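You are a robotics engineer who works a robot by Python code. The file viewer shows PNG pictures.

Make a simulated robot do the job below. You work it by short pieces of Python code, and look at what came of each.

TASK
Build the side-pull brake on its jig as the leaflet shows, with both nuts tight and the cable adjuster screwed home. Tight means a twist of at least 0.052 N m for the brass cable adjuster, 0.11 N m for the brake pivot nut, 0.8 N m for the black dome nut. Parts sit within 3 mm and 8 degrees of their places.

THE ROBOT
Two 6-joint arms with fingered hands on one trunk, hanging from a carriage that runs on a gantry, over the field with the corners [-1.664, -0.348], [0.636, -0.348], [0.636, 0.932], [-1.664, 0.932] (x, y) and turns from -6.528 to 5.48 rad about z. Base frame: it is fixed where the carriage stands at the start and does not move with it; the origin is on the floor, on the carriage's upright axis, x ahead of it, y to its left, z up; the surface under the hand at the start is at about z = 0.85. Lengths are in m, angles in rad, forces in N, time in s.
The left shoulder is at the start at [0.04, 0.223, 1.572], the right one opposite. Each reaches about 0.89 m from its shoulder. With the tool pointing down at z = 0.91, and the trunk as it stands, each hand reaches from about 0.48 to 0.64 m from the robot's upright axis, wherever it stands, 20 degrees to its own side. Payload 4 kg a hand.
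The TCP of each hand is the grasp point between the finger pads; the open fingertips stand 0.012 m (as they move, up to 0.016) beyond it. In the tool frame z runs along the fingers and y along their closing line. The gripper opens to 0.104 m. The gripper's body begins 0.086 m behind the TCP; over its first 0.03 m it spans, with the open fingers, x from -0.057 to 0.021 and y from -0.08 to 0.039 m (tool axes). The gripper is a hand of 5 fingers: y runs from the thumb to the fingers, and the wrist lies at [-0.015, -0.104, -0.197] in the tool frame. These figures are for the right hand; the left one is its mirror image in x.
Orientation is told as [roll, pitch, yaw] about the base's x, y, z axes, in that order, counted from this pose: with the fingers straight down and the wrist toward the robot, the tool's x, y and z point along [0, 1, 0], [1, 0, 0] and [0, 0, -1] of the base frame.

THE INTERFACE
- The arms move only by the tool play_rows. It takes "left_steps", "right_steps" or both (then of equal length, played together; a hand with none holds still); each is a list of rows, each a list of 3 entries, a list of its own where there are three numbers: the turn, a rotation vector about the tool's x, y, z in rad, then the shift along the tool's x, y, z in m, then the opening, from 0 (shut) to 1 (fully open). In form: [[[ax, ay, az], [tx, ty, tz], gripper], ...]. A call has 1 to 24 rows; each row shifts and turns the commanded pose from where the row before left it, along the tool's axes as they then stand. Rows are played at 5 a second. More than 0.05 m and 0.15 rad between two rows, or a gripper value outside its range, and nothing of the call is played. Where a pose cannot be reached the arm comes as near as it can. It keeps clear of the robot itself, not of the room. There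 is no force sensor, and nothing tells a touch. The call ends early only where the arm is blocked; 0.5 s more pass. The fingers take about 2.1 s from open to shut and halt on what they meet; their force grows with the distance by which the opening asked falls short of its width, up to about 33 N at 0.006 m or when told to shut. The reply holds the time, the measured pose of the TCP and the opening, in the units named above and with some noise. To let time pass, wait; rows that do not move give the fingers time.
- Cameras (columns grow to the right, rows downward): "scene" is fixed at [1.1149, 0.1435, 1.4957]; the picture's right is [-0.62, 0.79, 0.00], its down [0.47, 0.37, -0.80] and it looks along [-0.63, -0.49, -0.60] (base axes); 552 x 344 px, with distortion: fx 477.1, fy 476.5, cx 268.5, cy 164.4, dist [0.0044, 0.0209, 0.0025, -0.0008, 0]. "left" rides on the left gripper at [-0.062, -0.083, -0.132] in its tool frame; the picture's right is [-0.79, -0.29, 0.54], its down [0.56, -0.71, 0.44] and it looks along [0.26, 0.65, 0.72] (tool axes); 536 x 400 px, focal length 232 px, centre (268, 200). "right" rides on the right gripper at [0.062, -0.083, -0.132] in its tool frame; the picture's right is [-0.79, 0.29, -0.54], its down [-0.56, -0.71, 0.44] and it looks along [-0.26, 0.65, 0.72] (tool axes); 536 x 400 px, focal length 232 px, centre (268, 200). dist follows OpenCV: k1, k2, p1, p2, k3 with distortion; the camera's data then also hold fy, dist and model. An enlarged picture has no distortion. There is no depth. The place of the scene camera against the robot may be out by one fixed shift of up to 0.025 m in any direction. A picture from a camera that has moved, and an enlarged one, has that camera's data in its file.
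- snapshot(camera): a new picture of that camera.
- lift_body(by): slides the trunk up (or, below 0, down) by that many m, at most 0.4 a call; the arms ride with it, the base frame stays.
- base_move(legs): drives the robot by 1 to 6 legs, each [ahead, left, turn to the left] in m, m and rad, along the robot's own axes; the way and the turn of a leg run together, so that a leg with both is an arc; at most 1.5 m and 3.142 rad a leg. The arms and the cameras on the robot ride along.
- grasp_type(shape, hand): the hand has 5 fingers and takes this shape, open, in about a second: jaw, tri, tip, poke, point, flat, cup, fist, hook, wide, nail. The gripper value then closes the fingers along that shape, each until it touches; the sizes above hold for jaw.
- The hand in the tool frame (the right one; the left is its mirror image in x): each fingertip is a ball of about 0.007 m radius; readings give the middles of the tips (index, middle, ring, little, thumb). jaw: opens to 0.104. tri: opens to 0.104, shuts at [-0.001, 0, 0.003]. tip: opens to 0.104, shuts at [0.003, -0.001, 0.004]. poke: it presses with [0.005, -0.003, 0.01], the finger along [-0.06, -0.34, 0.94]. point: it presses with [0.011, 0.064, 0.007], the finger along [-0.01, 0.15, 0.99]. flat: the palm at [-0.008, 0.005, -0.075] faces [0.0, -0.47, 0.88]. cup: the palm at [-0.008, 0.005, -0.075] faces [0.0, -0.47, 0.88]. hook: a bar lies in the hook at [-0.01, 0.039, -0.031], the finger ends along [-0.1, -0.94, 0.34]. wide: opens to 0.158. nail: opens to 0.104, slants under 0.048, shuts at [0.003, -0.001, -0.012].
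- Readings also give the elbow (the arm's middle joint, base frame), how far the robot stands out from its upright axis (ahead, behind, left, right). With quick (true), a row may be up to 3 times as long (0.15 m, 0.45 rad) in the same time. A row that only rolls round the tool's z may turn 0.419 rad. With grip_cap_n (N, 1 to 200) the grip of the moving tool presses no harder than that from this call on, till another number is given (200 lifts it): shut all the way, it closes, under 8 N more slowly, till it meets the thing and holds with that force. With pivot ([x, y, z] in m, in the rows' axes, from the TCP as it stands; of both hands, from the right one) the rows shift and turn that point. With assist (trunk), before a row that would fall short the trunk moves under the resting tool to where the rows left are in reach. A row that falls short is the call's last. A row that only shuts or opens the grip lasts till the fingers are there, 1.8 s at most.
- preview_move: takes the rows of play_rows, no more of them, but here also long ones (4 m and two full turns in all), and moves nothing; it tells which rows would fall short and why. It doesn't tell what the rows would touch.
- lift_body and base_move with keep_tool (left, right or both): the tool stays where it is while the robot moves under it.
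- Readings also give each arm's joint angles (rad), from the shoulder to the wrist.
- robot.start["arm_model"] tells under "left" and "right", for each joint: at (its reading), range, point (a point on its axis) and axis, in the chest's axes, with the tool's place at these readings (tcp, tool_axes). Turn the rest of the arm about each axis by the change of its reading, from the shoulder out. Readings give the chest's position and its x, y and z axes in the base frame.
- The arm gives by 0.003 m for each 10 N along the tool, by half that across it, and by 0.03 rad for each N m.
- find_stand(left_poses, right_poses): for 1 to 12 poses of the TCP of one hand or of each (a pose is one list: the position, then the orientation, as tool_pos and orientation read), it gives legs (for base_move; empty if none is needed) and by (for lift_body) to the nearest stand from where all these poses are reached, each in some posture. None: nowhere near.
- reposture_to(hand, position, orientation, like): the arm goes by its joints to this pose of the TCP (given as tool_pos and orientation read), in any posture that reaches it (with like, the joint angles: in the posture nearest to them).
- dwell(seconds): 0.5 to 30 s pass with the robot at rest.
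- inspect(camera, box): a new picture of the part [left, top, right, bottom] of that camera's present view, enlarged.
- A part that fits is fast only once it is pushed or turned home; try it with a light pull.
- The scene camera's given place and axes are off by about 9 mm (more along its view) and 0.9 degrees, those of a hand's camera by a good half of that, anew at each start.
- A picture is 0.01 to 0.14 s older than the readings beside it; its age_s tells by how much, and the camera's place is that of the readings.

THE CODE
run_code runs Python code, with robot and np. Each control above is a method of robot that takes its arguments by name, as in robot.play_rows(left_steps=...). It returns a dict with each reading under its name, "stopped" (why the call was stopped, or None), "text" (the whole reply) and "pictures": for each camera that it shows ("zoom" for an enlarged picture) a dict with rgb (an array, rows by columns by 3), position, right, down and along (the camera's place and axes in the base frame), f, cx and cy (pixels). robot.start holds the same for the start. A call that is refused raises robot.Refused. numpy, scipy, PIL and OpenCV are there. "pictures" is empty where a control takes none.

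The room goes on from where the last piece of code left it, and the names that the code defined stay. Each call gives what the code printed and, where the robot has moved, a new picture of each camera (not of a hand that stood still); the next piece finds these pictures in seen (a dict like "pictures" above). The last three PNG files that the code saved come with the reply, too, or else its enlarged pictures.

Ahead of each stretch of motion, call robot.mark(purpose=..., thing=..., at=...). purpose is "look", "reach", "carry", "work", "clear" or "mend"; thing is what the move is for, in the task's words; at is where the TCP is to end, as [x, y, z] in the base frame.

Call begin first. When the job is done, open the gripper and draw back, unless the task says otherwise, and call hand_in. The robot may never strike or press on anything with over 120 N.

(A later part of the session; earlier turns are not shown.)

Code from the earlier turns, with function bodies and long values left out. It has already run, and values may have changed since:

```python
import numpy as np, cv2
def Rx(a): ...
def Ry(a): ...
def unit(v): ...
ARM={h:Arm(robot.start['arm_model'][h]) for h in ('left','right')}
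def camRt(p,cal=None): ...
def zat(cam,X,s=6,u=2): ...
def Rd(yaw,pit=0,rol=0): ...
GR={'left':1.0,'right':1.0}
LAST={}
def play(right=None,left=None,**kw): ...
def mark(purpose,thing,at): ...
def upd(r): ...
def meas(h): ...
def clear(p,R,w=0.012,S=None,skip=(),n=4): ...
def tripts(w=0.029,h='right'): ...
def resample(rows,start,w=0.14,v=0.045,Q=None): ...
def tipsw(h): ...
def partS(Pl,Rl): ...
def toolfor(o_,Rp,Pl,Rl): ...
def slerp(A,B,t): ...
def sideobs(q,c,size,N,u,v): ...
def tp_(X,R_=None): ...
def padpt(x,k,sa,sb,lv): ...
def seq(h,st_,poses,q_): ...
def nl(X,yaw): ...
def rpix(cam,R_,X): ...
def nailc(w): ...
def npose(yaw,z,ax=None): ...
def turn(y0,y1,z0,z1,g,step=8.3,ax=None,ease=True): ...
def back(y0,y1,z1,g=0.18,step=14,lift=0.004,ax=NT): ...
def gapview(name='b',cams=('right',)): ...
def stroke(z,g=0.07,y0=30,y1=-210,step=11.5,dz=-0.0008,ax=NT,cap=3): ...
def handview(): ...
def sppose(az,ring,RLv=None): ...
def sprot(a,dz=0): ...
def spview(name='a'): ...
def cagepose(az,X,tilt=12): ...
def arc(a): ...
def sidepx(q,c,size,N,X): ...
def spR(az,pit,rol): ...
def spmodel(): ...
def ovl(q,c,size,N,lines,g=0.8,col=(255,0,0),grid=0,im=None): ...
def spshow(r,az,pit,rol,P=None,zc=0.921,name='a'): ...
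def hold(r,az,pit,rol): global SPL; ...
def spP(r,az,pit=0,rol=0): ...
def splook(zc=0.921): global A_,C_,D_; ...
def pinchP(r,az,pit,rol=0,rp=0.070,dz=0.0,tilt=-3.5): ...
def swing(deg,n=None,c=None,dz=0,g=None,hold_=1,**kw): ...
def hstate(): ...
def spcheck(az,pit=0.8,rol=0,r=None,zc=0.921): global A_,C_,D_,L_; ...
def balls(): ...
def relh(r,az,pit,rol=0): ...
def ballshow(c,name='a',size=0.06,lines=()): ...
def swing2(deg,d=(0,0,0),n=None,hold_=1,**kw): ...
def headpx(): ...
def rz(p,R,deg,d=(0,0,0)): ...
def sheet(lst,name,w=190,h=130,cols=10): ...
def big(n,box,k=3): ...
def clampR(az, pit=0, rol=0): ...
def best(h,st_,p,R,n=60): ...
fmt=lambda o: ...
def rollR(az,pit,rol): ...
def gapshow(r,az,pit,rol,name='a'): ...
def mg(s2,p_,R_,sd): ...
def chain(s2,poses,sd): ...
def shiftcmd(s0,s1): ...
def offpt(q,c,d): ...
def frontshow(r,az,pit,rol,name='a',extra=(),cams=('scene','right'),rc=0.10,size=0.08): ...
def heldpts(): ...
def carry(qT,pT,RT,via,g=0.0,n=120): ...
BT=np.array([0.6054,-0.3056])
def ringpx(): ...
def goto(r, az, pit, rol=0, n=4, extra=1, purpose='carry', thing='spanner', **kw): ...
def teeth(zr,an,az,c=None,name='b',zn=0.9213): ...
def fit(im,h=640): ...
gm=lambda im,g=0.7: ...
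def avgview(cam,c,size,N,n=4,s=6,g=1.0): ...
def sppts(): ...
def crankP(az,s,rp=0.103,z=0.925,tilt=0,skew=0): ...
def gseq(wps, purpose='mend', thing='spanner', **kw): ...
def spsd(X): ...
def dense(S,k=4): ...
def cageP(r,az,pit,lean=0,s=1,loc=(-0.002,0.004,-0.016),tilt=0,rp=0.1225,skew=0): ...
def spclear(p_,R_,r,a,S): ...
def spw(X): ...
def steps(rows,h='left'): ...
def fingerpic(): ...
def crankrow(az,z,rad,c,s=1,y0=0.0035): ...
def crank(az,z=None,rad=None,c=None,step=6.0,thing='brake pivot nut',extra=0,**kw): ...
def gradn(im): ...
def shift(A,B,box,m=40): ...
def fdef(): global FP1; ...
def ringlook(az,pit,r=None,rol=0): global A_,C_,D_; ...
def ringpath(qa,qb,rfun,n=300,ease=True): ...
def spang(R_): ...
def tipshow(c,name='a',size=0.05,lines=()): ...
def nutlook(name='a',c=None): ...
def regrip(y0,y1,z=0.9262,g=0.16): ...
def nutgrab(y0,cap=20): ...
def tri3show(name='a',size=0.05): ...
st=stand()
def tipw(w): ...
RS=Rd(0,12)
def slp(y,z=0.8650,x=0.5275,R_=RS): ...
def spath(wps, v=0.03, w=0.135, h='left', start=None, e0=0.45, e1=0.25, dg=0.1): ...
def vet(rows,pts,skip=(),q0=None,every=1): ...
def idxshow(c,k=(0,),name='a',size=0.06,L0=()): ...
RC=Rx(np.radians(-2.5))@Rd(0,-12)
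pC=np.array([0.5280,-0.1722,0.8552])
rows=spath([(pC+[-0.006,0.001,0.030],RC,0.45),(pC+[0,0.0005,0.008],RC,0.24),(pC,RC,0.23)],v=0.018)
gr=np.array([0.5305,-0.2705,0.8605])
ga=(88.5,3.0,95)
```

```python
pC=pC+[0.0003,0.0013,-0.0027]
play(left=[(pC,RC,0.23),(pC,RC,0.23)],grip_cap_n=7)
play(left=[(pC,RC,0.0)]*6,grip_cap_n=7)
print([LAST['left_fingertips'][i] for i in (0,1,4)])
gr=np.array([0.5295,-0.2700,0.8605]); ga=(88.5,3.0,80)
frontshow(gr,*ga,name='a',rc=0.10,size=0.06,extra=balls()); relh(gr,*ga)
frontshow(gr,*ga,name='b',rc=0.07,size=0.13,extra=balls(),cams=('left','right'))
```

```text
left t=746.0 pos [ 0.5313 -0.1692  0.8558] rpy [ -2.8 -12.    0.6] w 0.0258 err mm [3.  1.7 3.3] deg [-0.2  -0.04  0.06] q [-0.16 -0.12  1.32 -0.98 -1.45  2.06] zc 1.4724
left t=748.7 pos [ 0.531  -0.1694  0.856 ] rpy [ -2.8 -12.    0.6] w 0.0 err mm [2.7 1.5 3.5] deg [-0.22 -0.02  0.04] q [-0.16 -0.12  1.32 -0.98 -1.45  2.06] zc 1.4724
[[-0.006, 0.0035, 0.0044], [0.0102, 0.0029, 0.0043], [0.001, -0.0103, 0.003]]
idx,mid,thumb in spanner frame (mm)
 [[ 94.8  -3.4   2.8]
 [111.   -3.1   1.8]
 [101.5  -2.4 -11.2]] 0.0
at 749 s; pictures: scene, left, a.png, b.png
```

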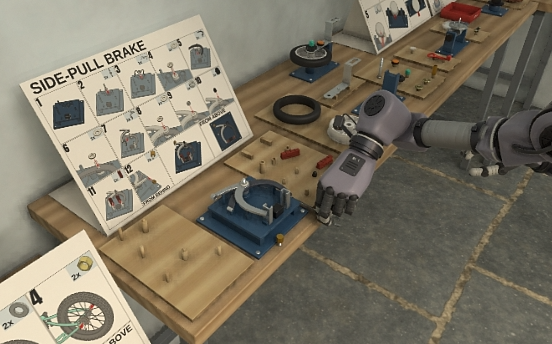

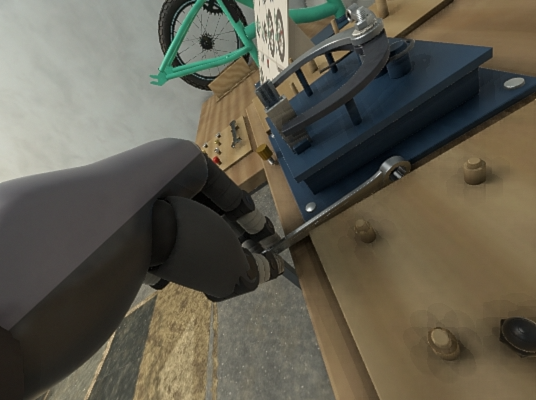

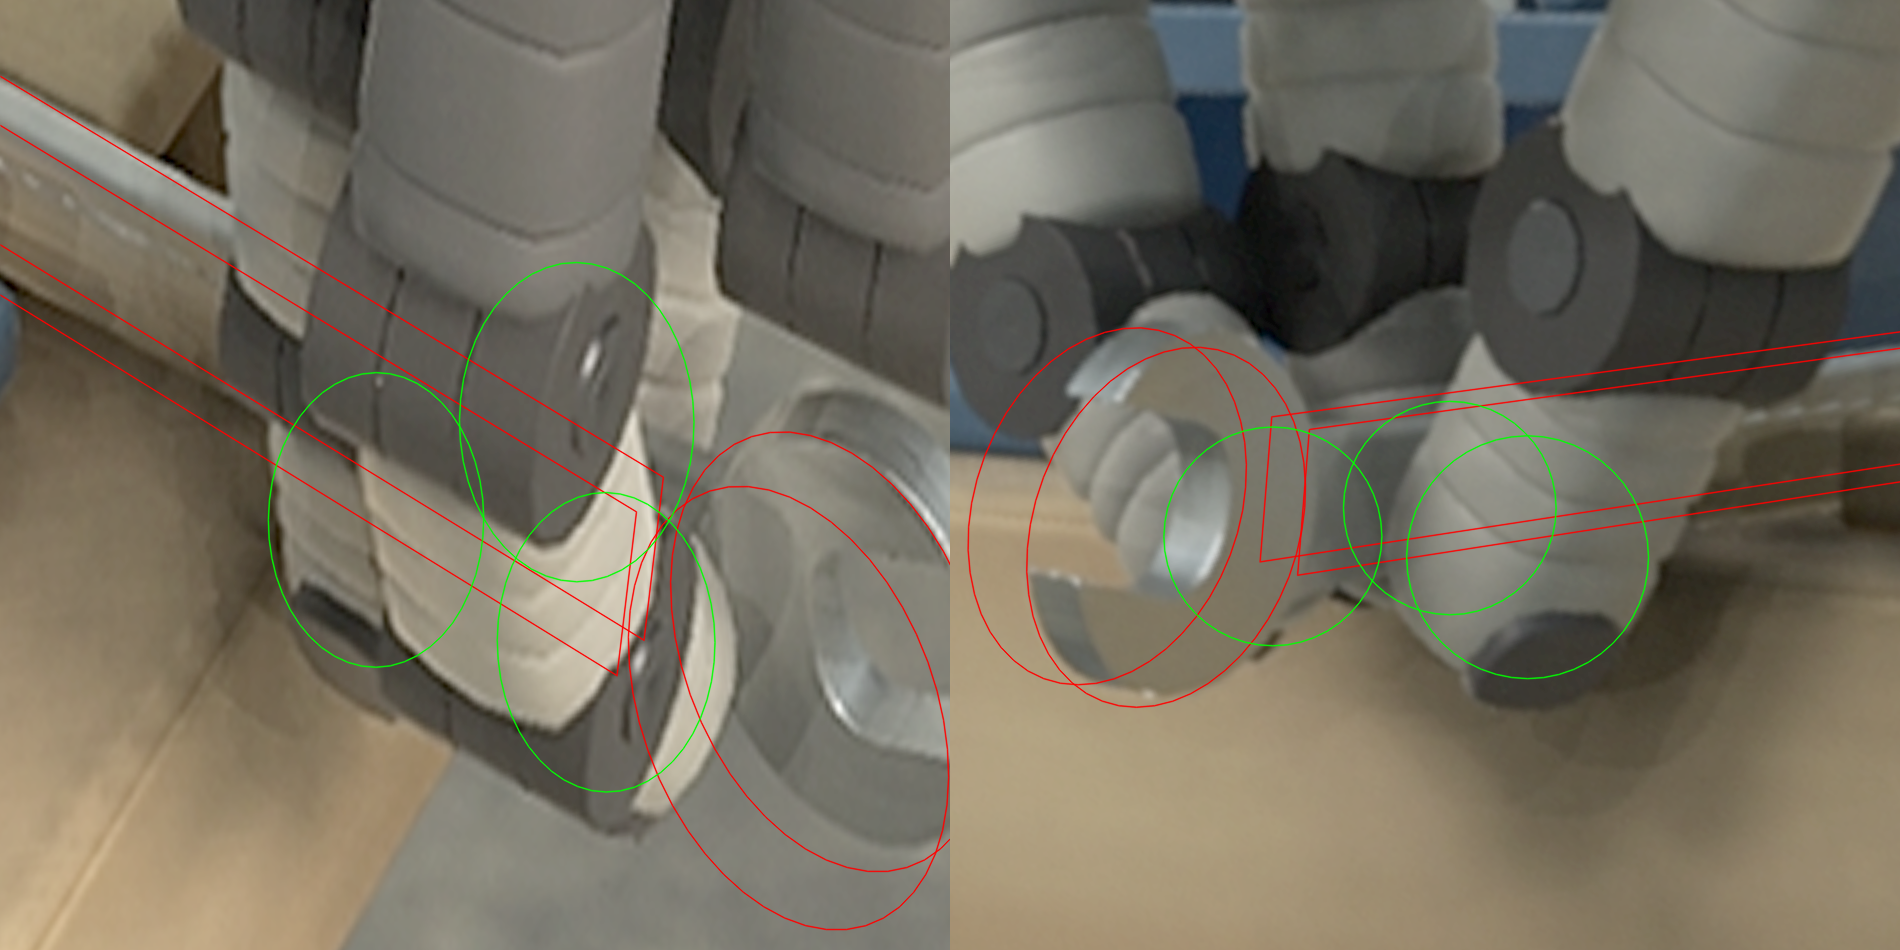

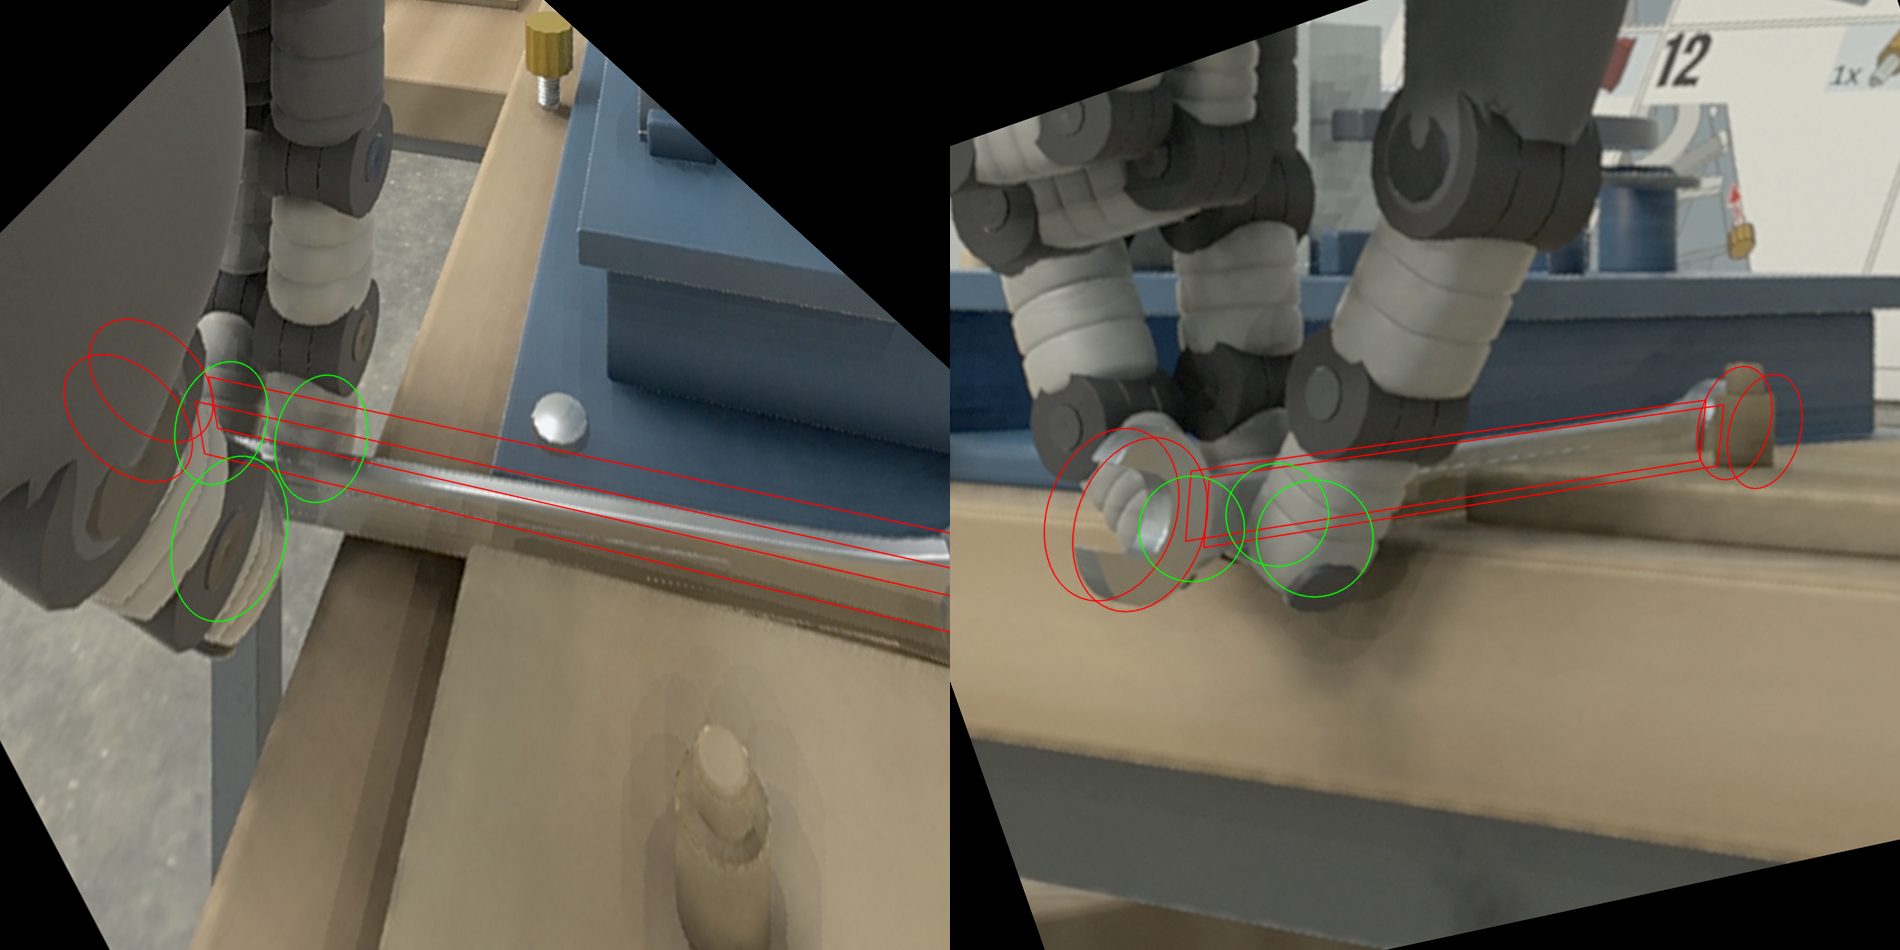

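```python
gr=np.array([0.5285,-0.2705,0.8605]); ga=(90.3,2.7,80); hold(gr,*ga)
mark('carry','spanner',pC+[0,0,0.045])
play(left=[(pC+[0,0,z_],RC,0.0) for z_ in (0.005,0.014,0.026,0.038,0.045)],grip_cap_n=7)
print([LAST['left_fingertips'][i] for i in (0,1,4)])
pm,Rm=meas('left'); r_=pm+Rm@SPL[0]; a_=spang(Rm); print(r_,a_)
frontshow(r_,*a_,name='a',rc=0.06,size=0.15,extra=balls())
frontshow(r_,*a_,name='b',rc=0.10,size=0.06,extra=balls(),cams=('left','right'))
```

```text
left t=750.2 pos [ 0.5307 -0.1695  0.8998] rpy [ -2.7 -11.9   0.6] w 0.0 err mm [2.4 1.4 2.3] deg [-0.11  0.07  0.04] q [-0.19 -0.14  1.5  -0.98 -1.53  1.94] zc 1.4724
[[-0.006, 0.0035, 0.0044], [0.0102, 0.0029, 0.0043], [0.001, -0.0103, 0.003]]
[ 0.5282 -0.2706  0.9041] [90.3  2.6 80.1]
at 750 s; pictures: scene, left, a.png, b.png
```

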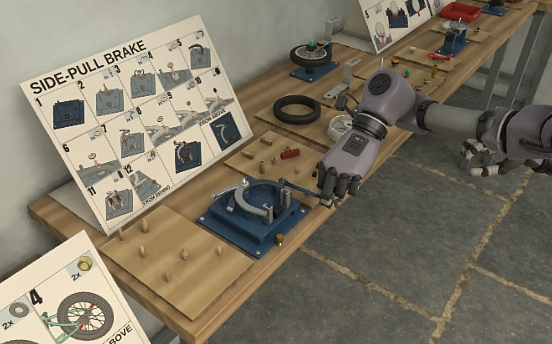

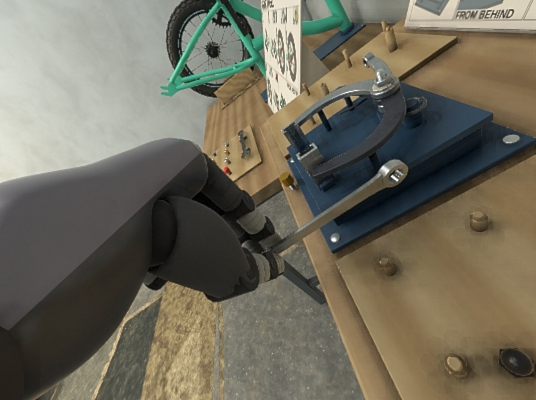

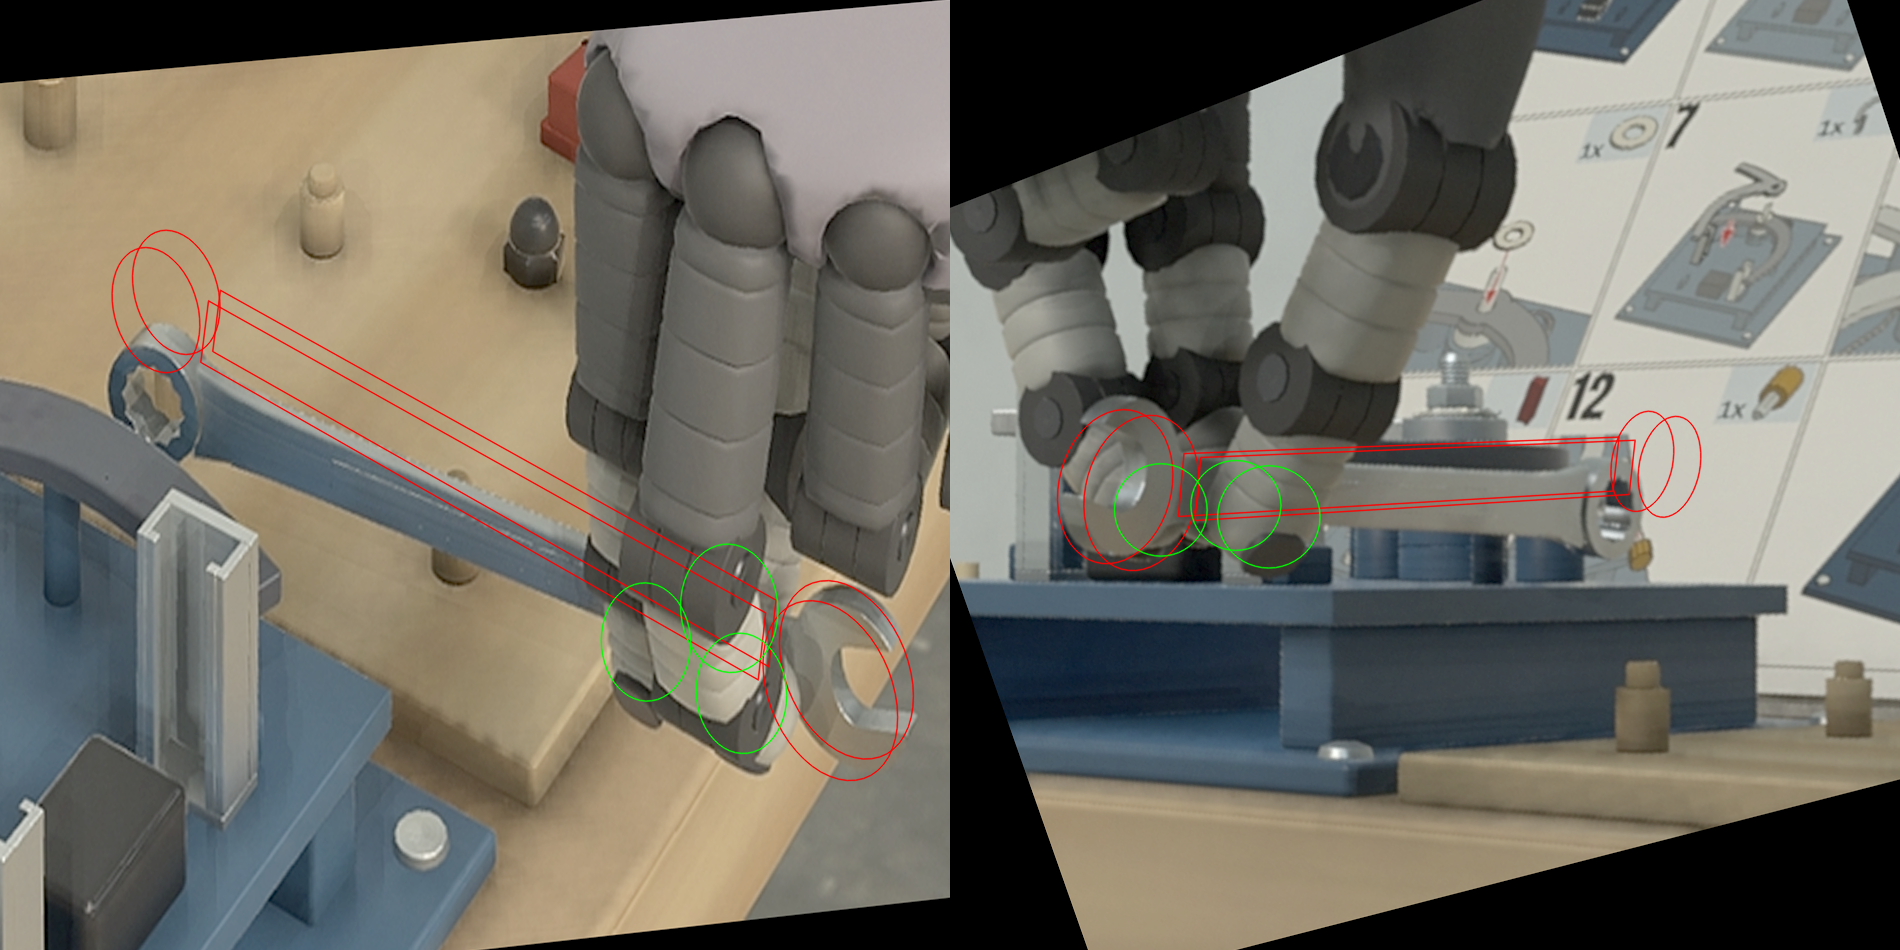

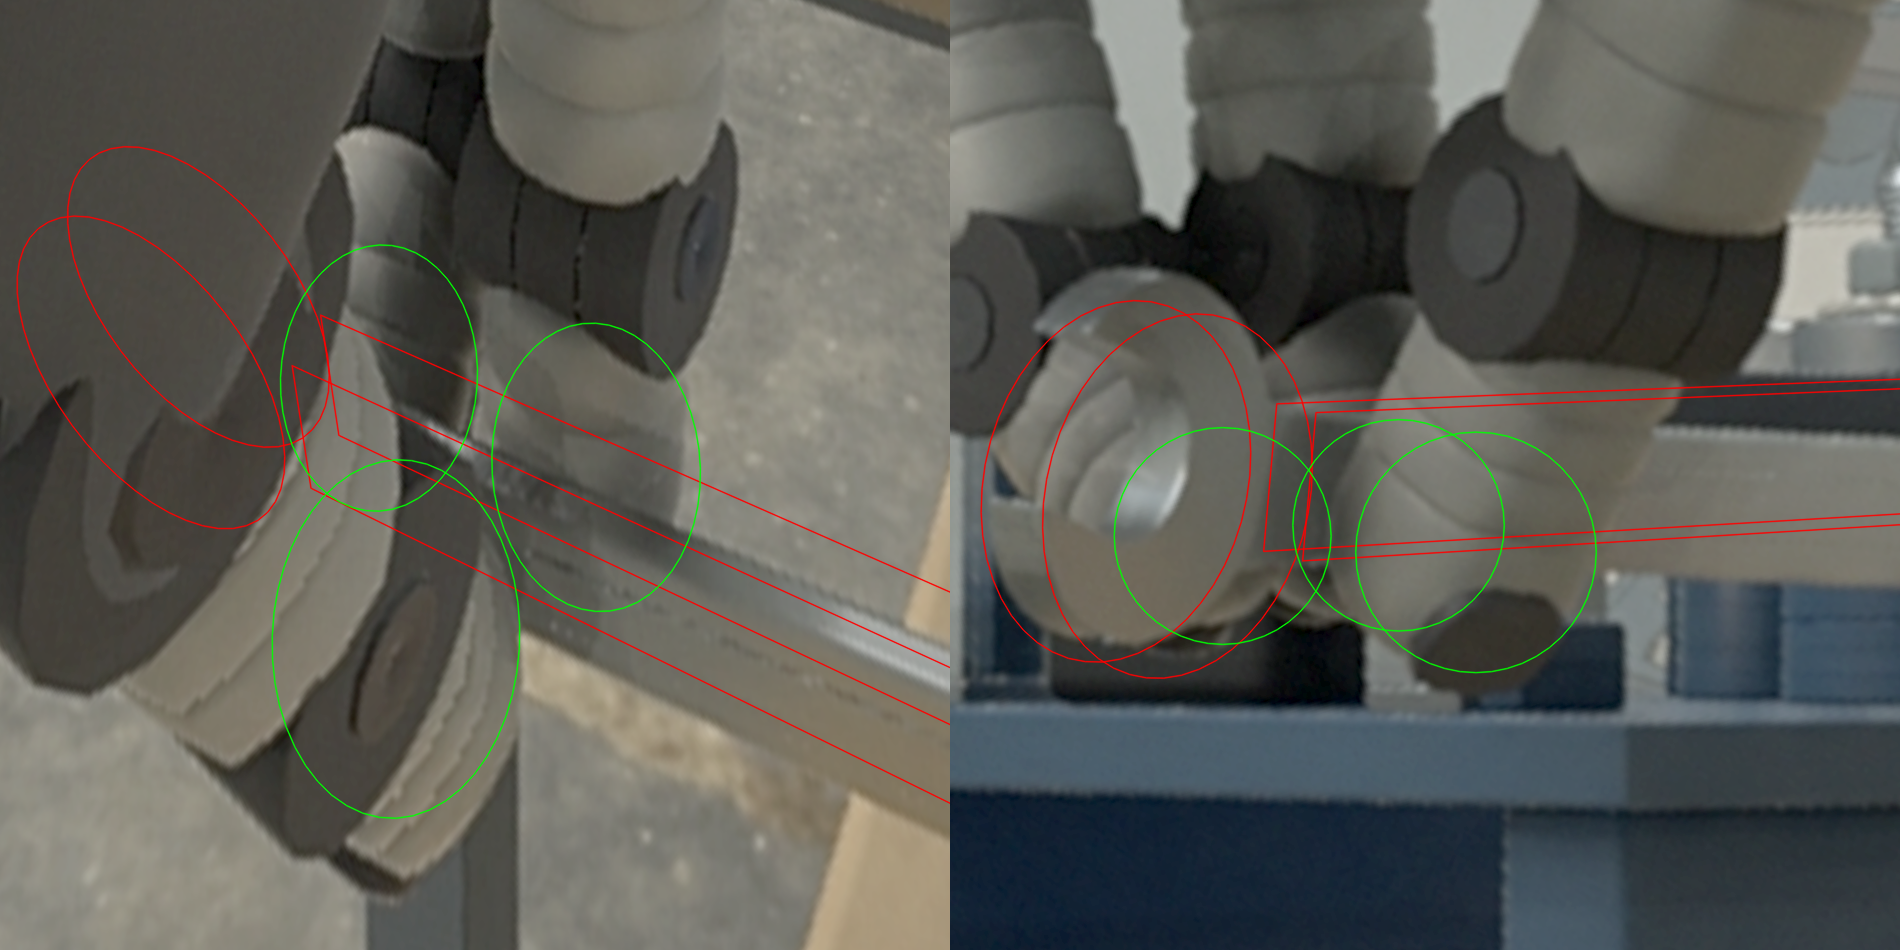

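```python
def panelray(cam,c,size,N,uv):
    q=zat(cam,c,6 if cam!='left' else 2.5,1); o=camRt(q)[1]; d=c-o; e=unit(np.cross(d,[0,0,1]))
    G=c+(uv[0]/N-.5)*size*e-(uv[1]/N-.5)*size*np.array([0,0,1.]); return o,unit(G-o)
def tri2(rs):
    A=sum(np.eye(3)-np.outer(d,d) for o,d in rs); b=sum((np.eye(3)-np.outer(d,d))@o for o,d in rs); X=np.linalg.solve(A,b)
    return X,[round(1000*np.linalg.norm(np.cross(X-o,d)),1) for o,d in rs]
c=r_+spR(*a_)[:,0]*0.06
X1,e1=tri2([panelray('scene',c,0.15,950,(158,390)),panelray('right',c,0.15,950,(660,505))])
X2,e2=tri2([panelray('scene',c,0.15,950,(850,668)),panelray('right',c,0.15,950,(168,478))])
d=X2-X1; print(X1.round(4),e1,X2.round(4),e2,np.linalg.norm(d)); az=np.degrees(np.arctan2(d[1],d[0])); pit=-np.degrees(np.arcsin(d[2]/np.linalg.norm(d))); print(az,pit)
frontshow(X1,az,pit,86,name='a',rc=0.0,size=0.04,cams=('scene','right','left'))
frontshow(X1,az,pit,86,name='b',rc=0.12,size=0.04,cams=('scene','right','left'))
```

```text
[ 0.5356 -0.2668  0.8967] [np.float64(0.5), np.float64(0.5)] [ 0.5272 -0.1447  0.9004] [np.float64(0.4), np.float64(0.4)] 0.12244053680997628
93.90698569572498 -1.7416663385636202
at 750 s; pictures: a.png, b.png
```

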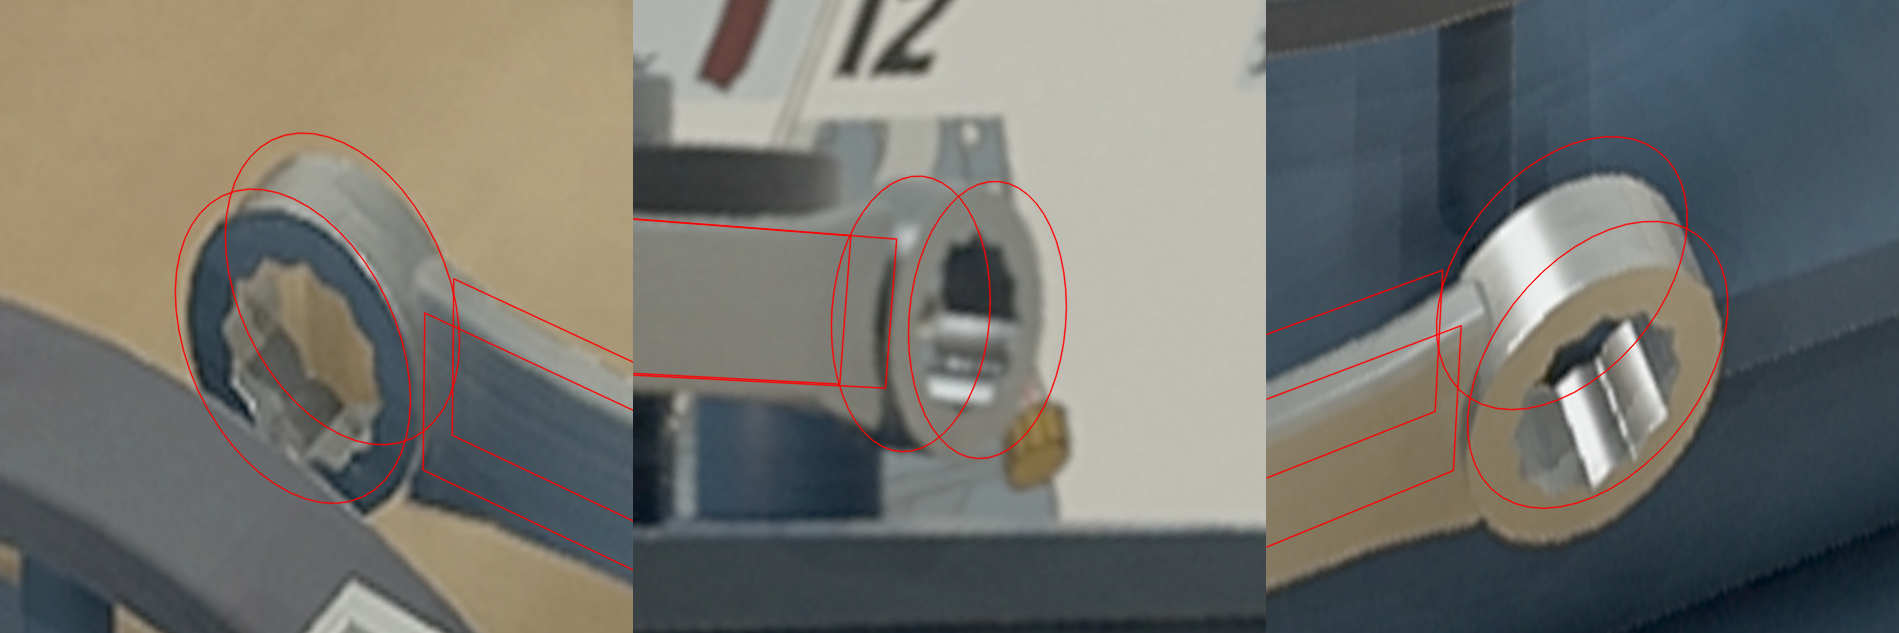

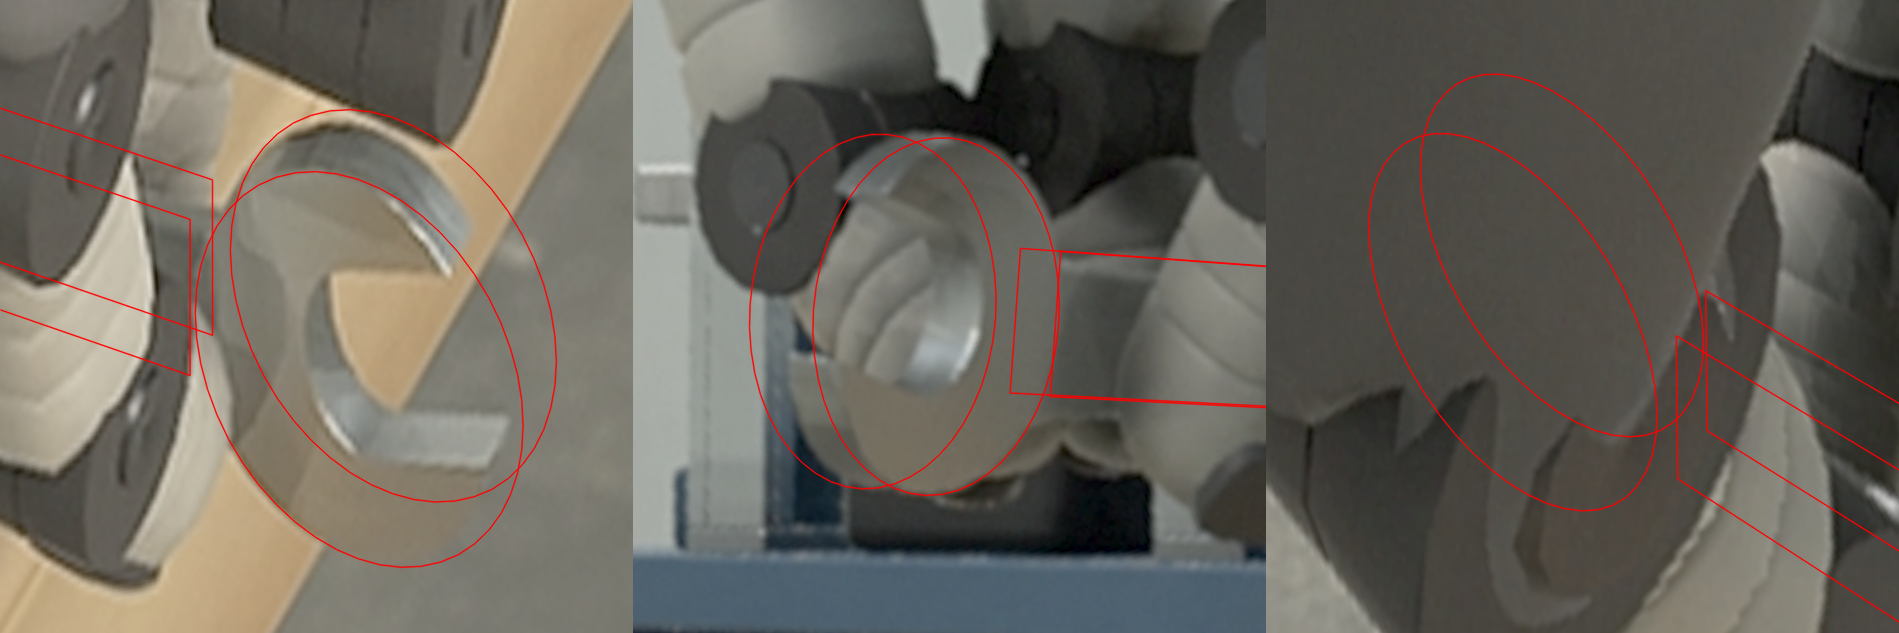

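```python
hold(np.array([0.5358,-0.2655,0.8965]),93.9,-1.7,-96); print(SPL[0].round(4),SPL[1].round(2))
for az in (264,254,244,234,224,214,204,194,184):
    p_,R_=spP(np.r_[BT,0.920],az); m_,q_=mg(st,p_,R_,[0.4,0,0.9,-0.7,-1.2,-1.6])
    p2,R2=spP(np.r_[BT,0.940],az); m2,_=mg(st,p2,R2,q_)
    print(az,p_.round(3),round(m_,2),round(m2,2),q_.round(2),clear(p_,R_,S=tripts(0.003,'left'),skip=('spanner',),n=2))
```

```text
[-0.0958  0.0033  0.0085] [[ 0.99  0.08 -0.06]
 [-0.05 -0.1  -0.99]
 [-0.09  0.99 -0.1 ]]
264 [ 0.595 -0.401  0.919] -1 -1 [ 1.06  0.04  0.03 -0.97 -0.99 -0.72] [(20.2, 'leaflet', 51), (24.2, 'boards', 23)]
254 [ 0.579 -0.398  0.919] -1 0.04 [ 0.88  0.01  0.03 -1.01 -1.02 -0.89] [(10.9, 'tube2', 12), (15.8, 'blk1', 25)]
244 [ 0.563 -0.392  0.919] 0.15 0.14 [ 0.49 -0.03  0.54 -0.96 -1.15 -1.29] [(-0.8, 'tube2', 11), (17.4, 'blk1', 39)]
234 [ 0.549 -0.383  0.919] 0.13 0.12 [ 0.32 -0.05  0.8  -0.98 -1.1  -1.47] [(-3.1, 'tube2', 10), (11.0, 'tube1', 25)]
224 [ 0.536 -0.372  0.919] 0.11 0.11 [ 0.18 -0.06  1.   -0.98 -1.   -1.63] [(-8.5, 'tube2', 20), (13.6, 'tube1', 40)]
214 [ 0.525 -0.359  0.919] 0.11 0.1 [ 0.06 -0.07  1.15 -0.96 -0.89 -1.79] [(-4.1, 'tube2', 19), (12.5, 'peg5', 25)]
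204 [ 0.517 -0.344  0.919] 0.12 0.11 [-0.05 -0.06  1.29 -0.89 -0.77 -1.97] [(4.6, 'tube2', 16), (12.2, 'peg4', 9)]
194 [ 0.512 -0.329  0.919] 0.14 0.13 [-0.16 -0.04  1.41 -0.78 -0.65 -2.17] [(8.3, 'peg4', 20), (14.3, 'tube2', 14)]
184 [ 0.509 -0.312  0.919] 0.18 0.17 [-0.25  0.    1.51 -0.58 -0.55 -2.42] [(10.7, 'peg4', 20), (12.0, 'peg1', 24)]
at 750 s; pictures: none, as the robot has not moved
```

```python
for rol in (-8,-12):
  for az in (244,234,224,214,204,194,184,174):
    p_,R_=spP(np.r_[BT,0.920],az,0,rol); m_,q_=mg(st,p_,R_,[0.4,0,0.9,-0.7,-1.2,-1.6])
    print(rol,az,p_.round(3),round(m_,2),q_.round(2),clear(p_,R_,S=tripts(0.003,'left'),skip=('spanner',),n=2))
pT,RT=spP(np.r_[BT,0.942],234,0,-10); mT,qT=mg(st,pT,RT,[0.4,0,0.9,-0.7,-1.2,-1.6])
best_=[]
for v1 in ([0.535,-0.19,1.0],[0.55,-0.2,1.03],[0.56,-0.22,1.05]):
  for v2 in ([0.55,-0.36,1.03],[0.54,-0.33,1.05],[0.56,-0.37,1.0]):
    rows,Q=carry(qT,pT,RT,[np.array(v1),np.array(v2)],0.0,n=200)
    S=heldpts(); cl=[clear(r[0],r[1],S=S,skip=('spanner',),n=1)[0] for r in rows]
    best_.append((round(min(ARM['left'].margin(q) for q in Q),2),min(cl[:-3]),len(rows),v1,v2))
for b in best_: print(b)
```

```text
-8 244 [ 0.563 -0.392  0.919] 0.16 [ 0.46 -0.01  0.7  -0.76 -1.21 -1.47] [(8.3, 'tube2', 10), (26.4, 'blk1', 40)]
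-8 234 [ 0.548 -0.383  0.919] 0.14 [ 0.32 -0.04  0.91 -0.77 -1.16 -1.65] [(3.3, 'tube2', 9), (22.7, 'tube1', 25)]
-8 224 [ 0.536 -0.372  0.919] 0.12 [ 0.2  -0.05  1.09 -0.77 -1.09 -1.82] [(-2.7, 'tube2', 20), (22.3, 'tube1', 41)]
-8 214 [ 0.525 -0.359  0.919] 0.11 [ 0.08 -0.06  1.24 -0.73 -1.01 -2.  ] [(1.4, 'tube2', 19), (20.1, 'tube1', 43)]
-8 204 [ 0.517 -0.344  0.919] 0.12 [-0.03 -0.06  1.38 -0.66 -0.92 -2.2 ] [(7.3, 'tube2', 16), (18.8, 'peg4', 9)]
-8 194 [ 0.512 -0.328  0.919] 0.14 [-0.13 -0.04  1.49 -0.55 -0.84 -2.41] [(13.8, 'peg4', 20), (15.5, 'tube2', 13)]
-8 184 [ 0.509 -0.312  0.919] 0.17 [-0.22 -0.    1.6  -0.39 -0.78 -2.63] [(16.7, 'peg4', 19), (21.3, 'peg1', 24)]
-8 174 [ 0.51  -0.295  0.919] 0.14 [-0.3   0.06  1.69 -0.19 -0.74 -2.86] [(16.2, 'peg1', 22), (22.1, 'peg4', 16)]
-12 244 [ 0.563 -0.392  0.919] 0.17 [ 0.46 -0.    0.76 -0.66 -1.24 -1.55] [(12.0, 'tube2', 10), (30.5, 'blk1', 41)]
-12 234 [ 0.548 -0.383  0.919] 0.15 [ 0.33 -0.03  0.96 -0.68 -1.2  -1.72] [(6.5, 'tube2', 22), (27.5, 'blk1', 43)]
-12 224 [ 0.536 -0.372  0.919] 0.13 [ 0.21 -0.05  1.13 -0.67 -1.14 -1.9 ] [(0.4, 'tube2', 20), (26.0, 'tube1', 41)]
-12 214 [ 0.525 -0.359  0.919] 0.12 [ 0.1  -0.05  1.27 -0.64 -1.08 -2.08] [(4.2, 'tube2', 19), (22.5, 'tube1', 43)]
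-12 204 [ 0.517 -0.344  0.919] 0.12 [-0.01 -0.05  1.41 -0.57 -1.   -2.28] [(8.8, 'tube2', 16), (21.2, 'peg4', 7)]
-12 194 [ 0.512 -0.328  0.919] 0.14 [-0.1  -0.03  1.52 -0.46 -0.94 -2.48] [(15.6, 'tube2', 13), (16.9, 'peg4', 20)]
-12 184 [ 0.509 -0.312  0.919] 0.18 [-0.19  0.    1.63 -0.32 -0.89 -2.69] [(19.4, 'peg4', 19), (25.3, 'peg1', 23)]
-12 174 [ 0.51  -0.295  0.919] 0.1 [-0.28  0.07  1.72 -0.15 -0.85 -2.9 ] [(19.8, 'peg1', 22), (23.5, 'peg4', 16)]
(np.float64(0.04), (14.8, 'darkarm', 72), 29, [0.535, -0.19, 1.0], [0.55, -0.36, 1.03])
(np.float64(0.04), (19.1, 'darkarm', 72), 29, [0.535, -0.19, 1.0], [0.54, -0.33, 1.05])
(np.float64(0.04), (6.8, 'darkarm', 72), 29, [0.535, -0.19, 1.0], [0.56, -0.37, 1.0])
(np.float64(0.04), (16.4, 'darkarm', 72), 29, [0.55, -0.2, 1.03], [0.55, -0.36, 1.03])
(np.float64(0.04), (20.6, 'darkarm', 72), 29, [0.55, -0.2, 1.03], [0.54, -0.33, 1.05])
(np.float64(0.04), (8.6, 'darkarm', 72), 29, [0.55, -0.2, 1.03], [0.56, -0.37, 1.0])
(np.float64(0.05), (17.7, 'darkarm', 72), 29, [0.56, -0.22, 1.05], [0.55, -0.36, 1.03])
(np.float64(0.05), (21.7, 'darkarm', 72), 29, [0.56, -0.22, 1.05], [0.54, -0.33, 1.05])
(np.float64(0.05), (10.0, 'darkarm', 72), 29, [0.56, -0.22, 1.05], [0.56, -0.37, 1.0])
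at 750 s; pictures: none, as the robot has not moved
```

```python
pT,RT=spP(np.r_[BT+[-0.002,-0.003],0.940],204,0,-6); mT,qT=mg(st,pT,RT,[0,0,1.3,-0.7,-0.9,-2.1])
rows,Q=carry(qT,pT,RT,[np.array([0.54,-0.2,1.01]),np.array([0.525,-0.325,1.03])],0.0,n=400)
S=heldpts(); cl=[clear(r[0],r[1],S=S,skip=('spanner',),n=1)[0] for r in rows]
print(len(rows),steps(rows),round(min(ARM['left'].margin(q) for q in Q),2),[(c[0],c[1]) for c in cl])
print([np.round(r[0]+r[1]@SPL[0],3).tolist() for r in rows[-8:]])
```

```text
32 (np.float64(0.013180662194447988), np.float64(0.1349198542596478)) 0.04 [(23.3, 'plate'), (29.6, 'peg4'), (32.1, 'peg4'), (36.1, 'peg4'), (40.3, 'peg4'), (44.2, 'holderR'), (45.3, 'peg5'), (45.6, 'peg5'), (46.3, 'peg5'), (47.3, 'peg5'), (46.7, 'dome'), (46.0, 'dome'), (45.3, 'peg2'), (44.5, 'peg2'), (44.7, 'peg2'), (44.2, 'peg1'), (41.4, 'peg1'), (39.7, 'peg1'), (39.3, 'peg1'), (40.3, 'peg1'), (35.2, 'darkarm'), (25.9, 'darkarm'), (18.3, 'darkarm'), (12.5, 'darkarm'), (11.3, 'darkarm'), (13.3, 'darkarm'), (15.7, 'darkarm'), (19.2, 'darkarm'), (20.4, 'bolt'), (11.4, 'bolt'), (4.5, 'bolt'), (3.6, 'bolt')]
[[0.556, -0.25, 0.929], [0.565, -0.256, 0.931], [0.574, -0.263, 0.933], [0.582, -0.271, 0.935], [0.589, -0.279, 0.937], [0.595, -0.288, 0.938], [0.6, -0.298, 0.94], [0.603, -0.309, 0.94]]
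at 750 s; pictures: none, as the robot has not moved
```

```python
pT,RT=spP(np.r_[BT+[-0.002,-0.003],0.943],204,0,-6); mT,qT=mg(st,pT,RT,[0,0,1.3,-0.7,-0.9,-2.1])
rows,Q=carry(qT,pT,RT,[np.array([0.54,-0.2,1.01]),np.array([0.525,-0.325,1.055])],0.0,n=400)
print(len(rows),steps(rows)); mark('carry','spanner',pT)
play(left=rows[:23],grip_cap_n=7); REST=rows[23:]
print([LAST['left_fingertips'][i] for i in (0,1,4)])
pm,Rm=meas('left'); r_=pm+Rm@SPL[0]; a_=spang(Rm); print(r_,a_)
frontshow(r_,*a_,name='a',rc=0.06,size=0.15,extra=balls())
```

```text
32 (np.float64(0.01328431088065203), np.float64(0.13583052948371258))
left t=755.2 pos [ 0.5238 -0.3126  0.9983] rpy [  61.8   47.3 -133. ] w 0.0 err mm [1.7 2.3 0.6] deg [-0.07 -0.08  0.23] q [-0.04 -0.12  1.65 -0.75 -1.09 -1.18] zc 1.4724
[[-0.006, 0.0035, 0.0044], [0.0096, 0.0042, 0.0043], [0.001, -0.0103, 0.003]]
[ 0.5391 -0.2411  0.9358] [258.5 -41.3 -14.8]
at 755 s; pictures: scene, left, a.png
```

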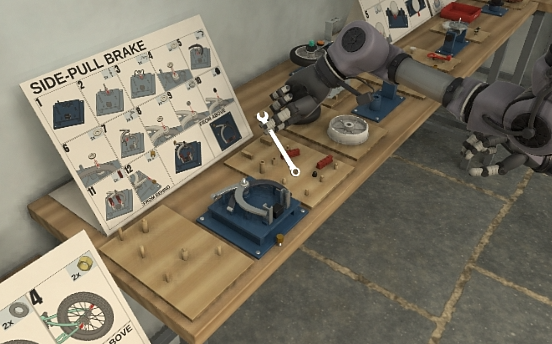

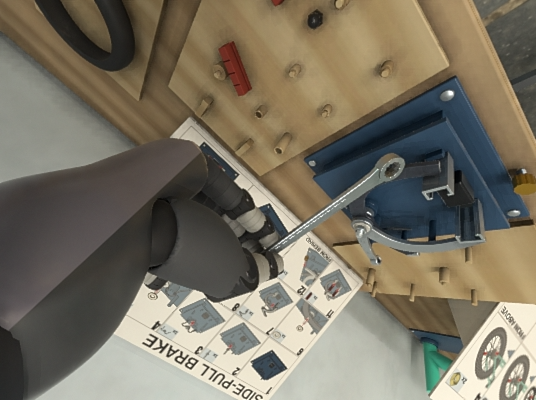

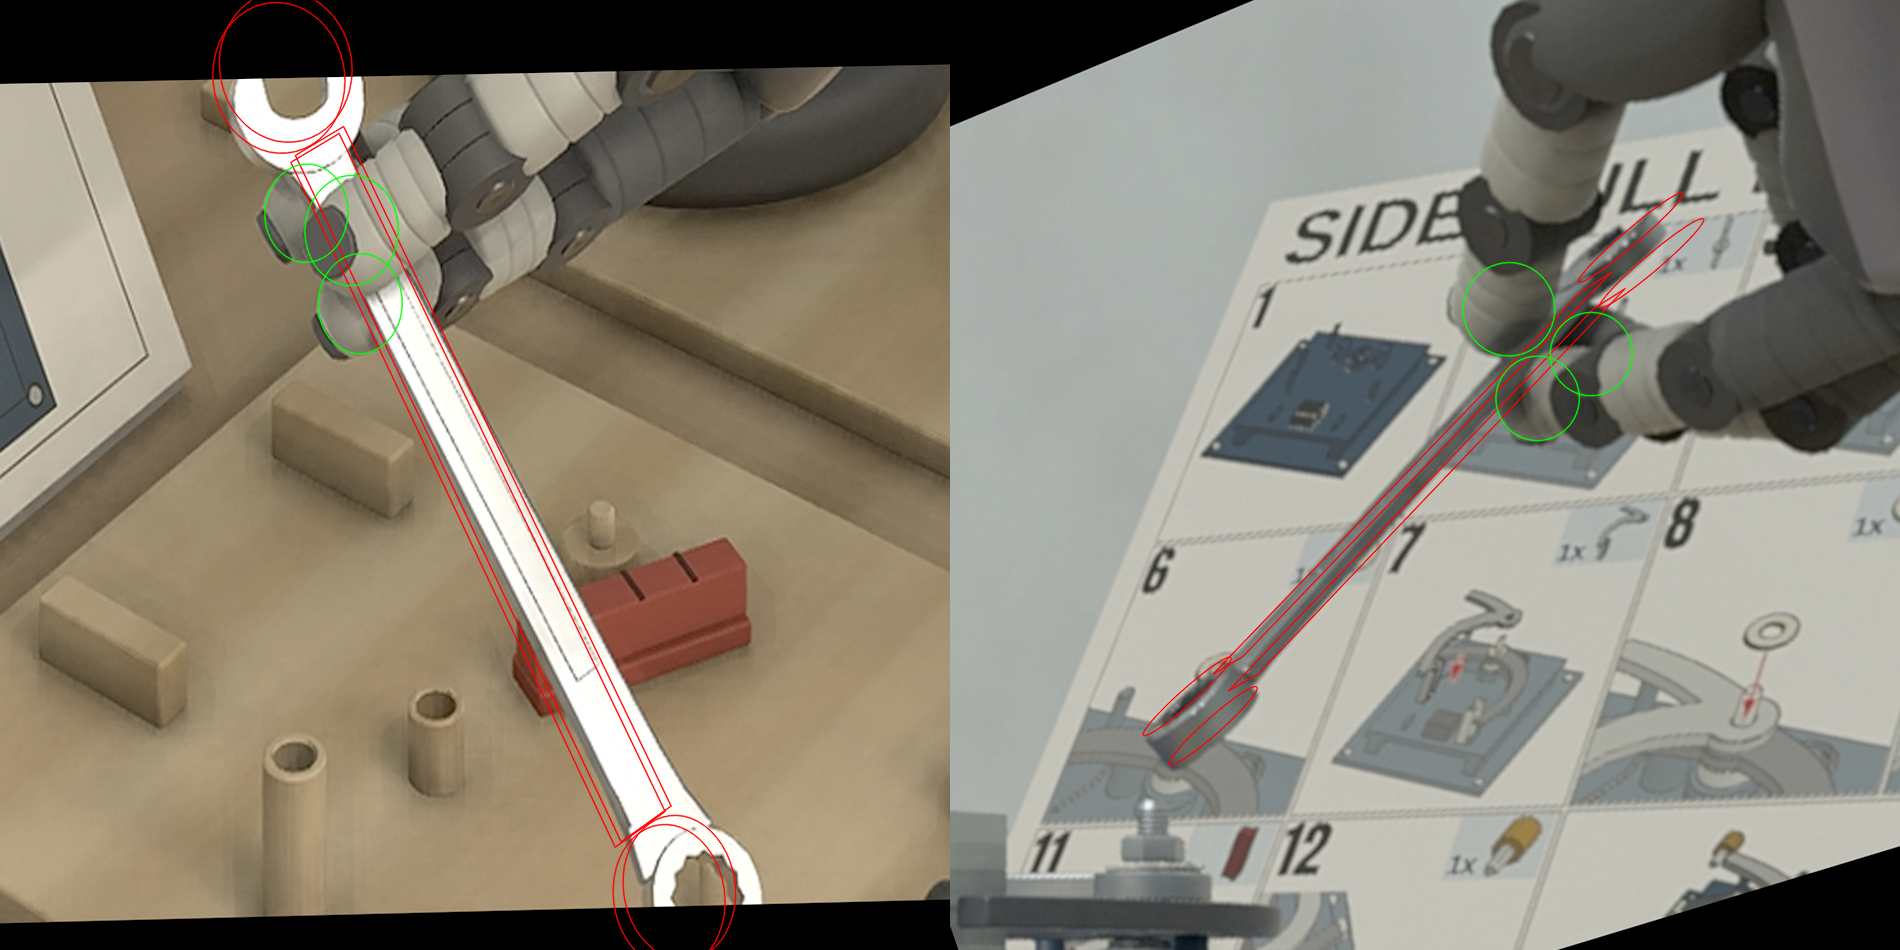

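```python
play(left=REST,grip_cap_n=7)
print([LAST['left_fingertips'][i] for i in (0,1,4)])
r_,az,pit,rol=splook(zc=0.932)
```

```text
left t=757.4 pos [ 0.5174 -0.345   0.9439] rpy [-18.6  77.7 100.5] w 0.0 err mm [2.  2.3 2.4] deg [-0.03 -0.07  0.35] q [-0.04 -0.07  1.45 -0.68 -0.95 -2.21] zc 1.4724
[[-0.006, 0.0035, 0.0044], [0.0096, 0.0042, 0.0043], [0.001, -0.0103, 0.003]]
pred [ 0.6052 -0.3058  0.9455] 204.4 0.1 -5.9
at 757 s; pictures: scene, left, a.png
```

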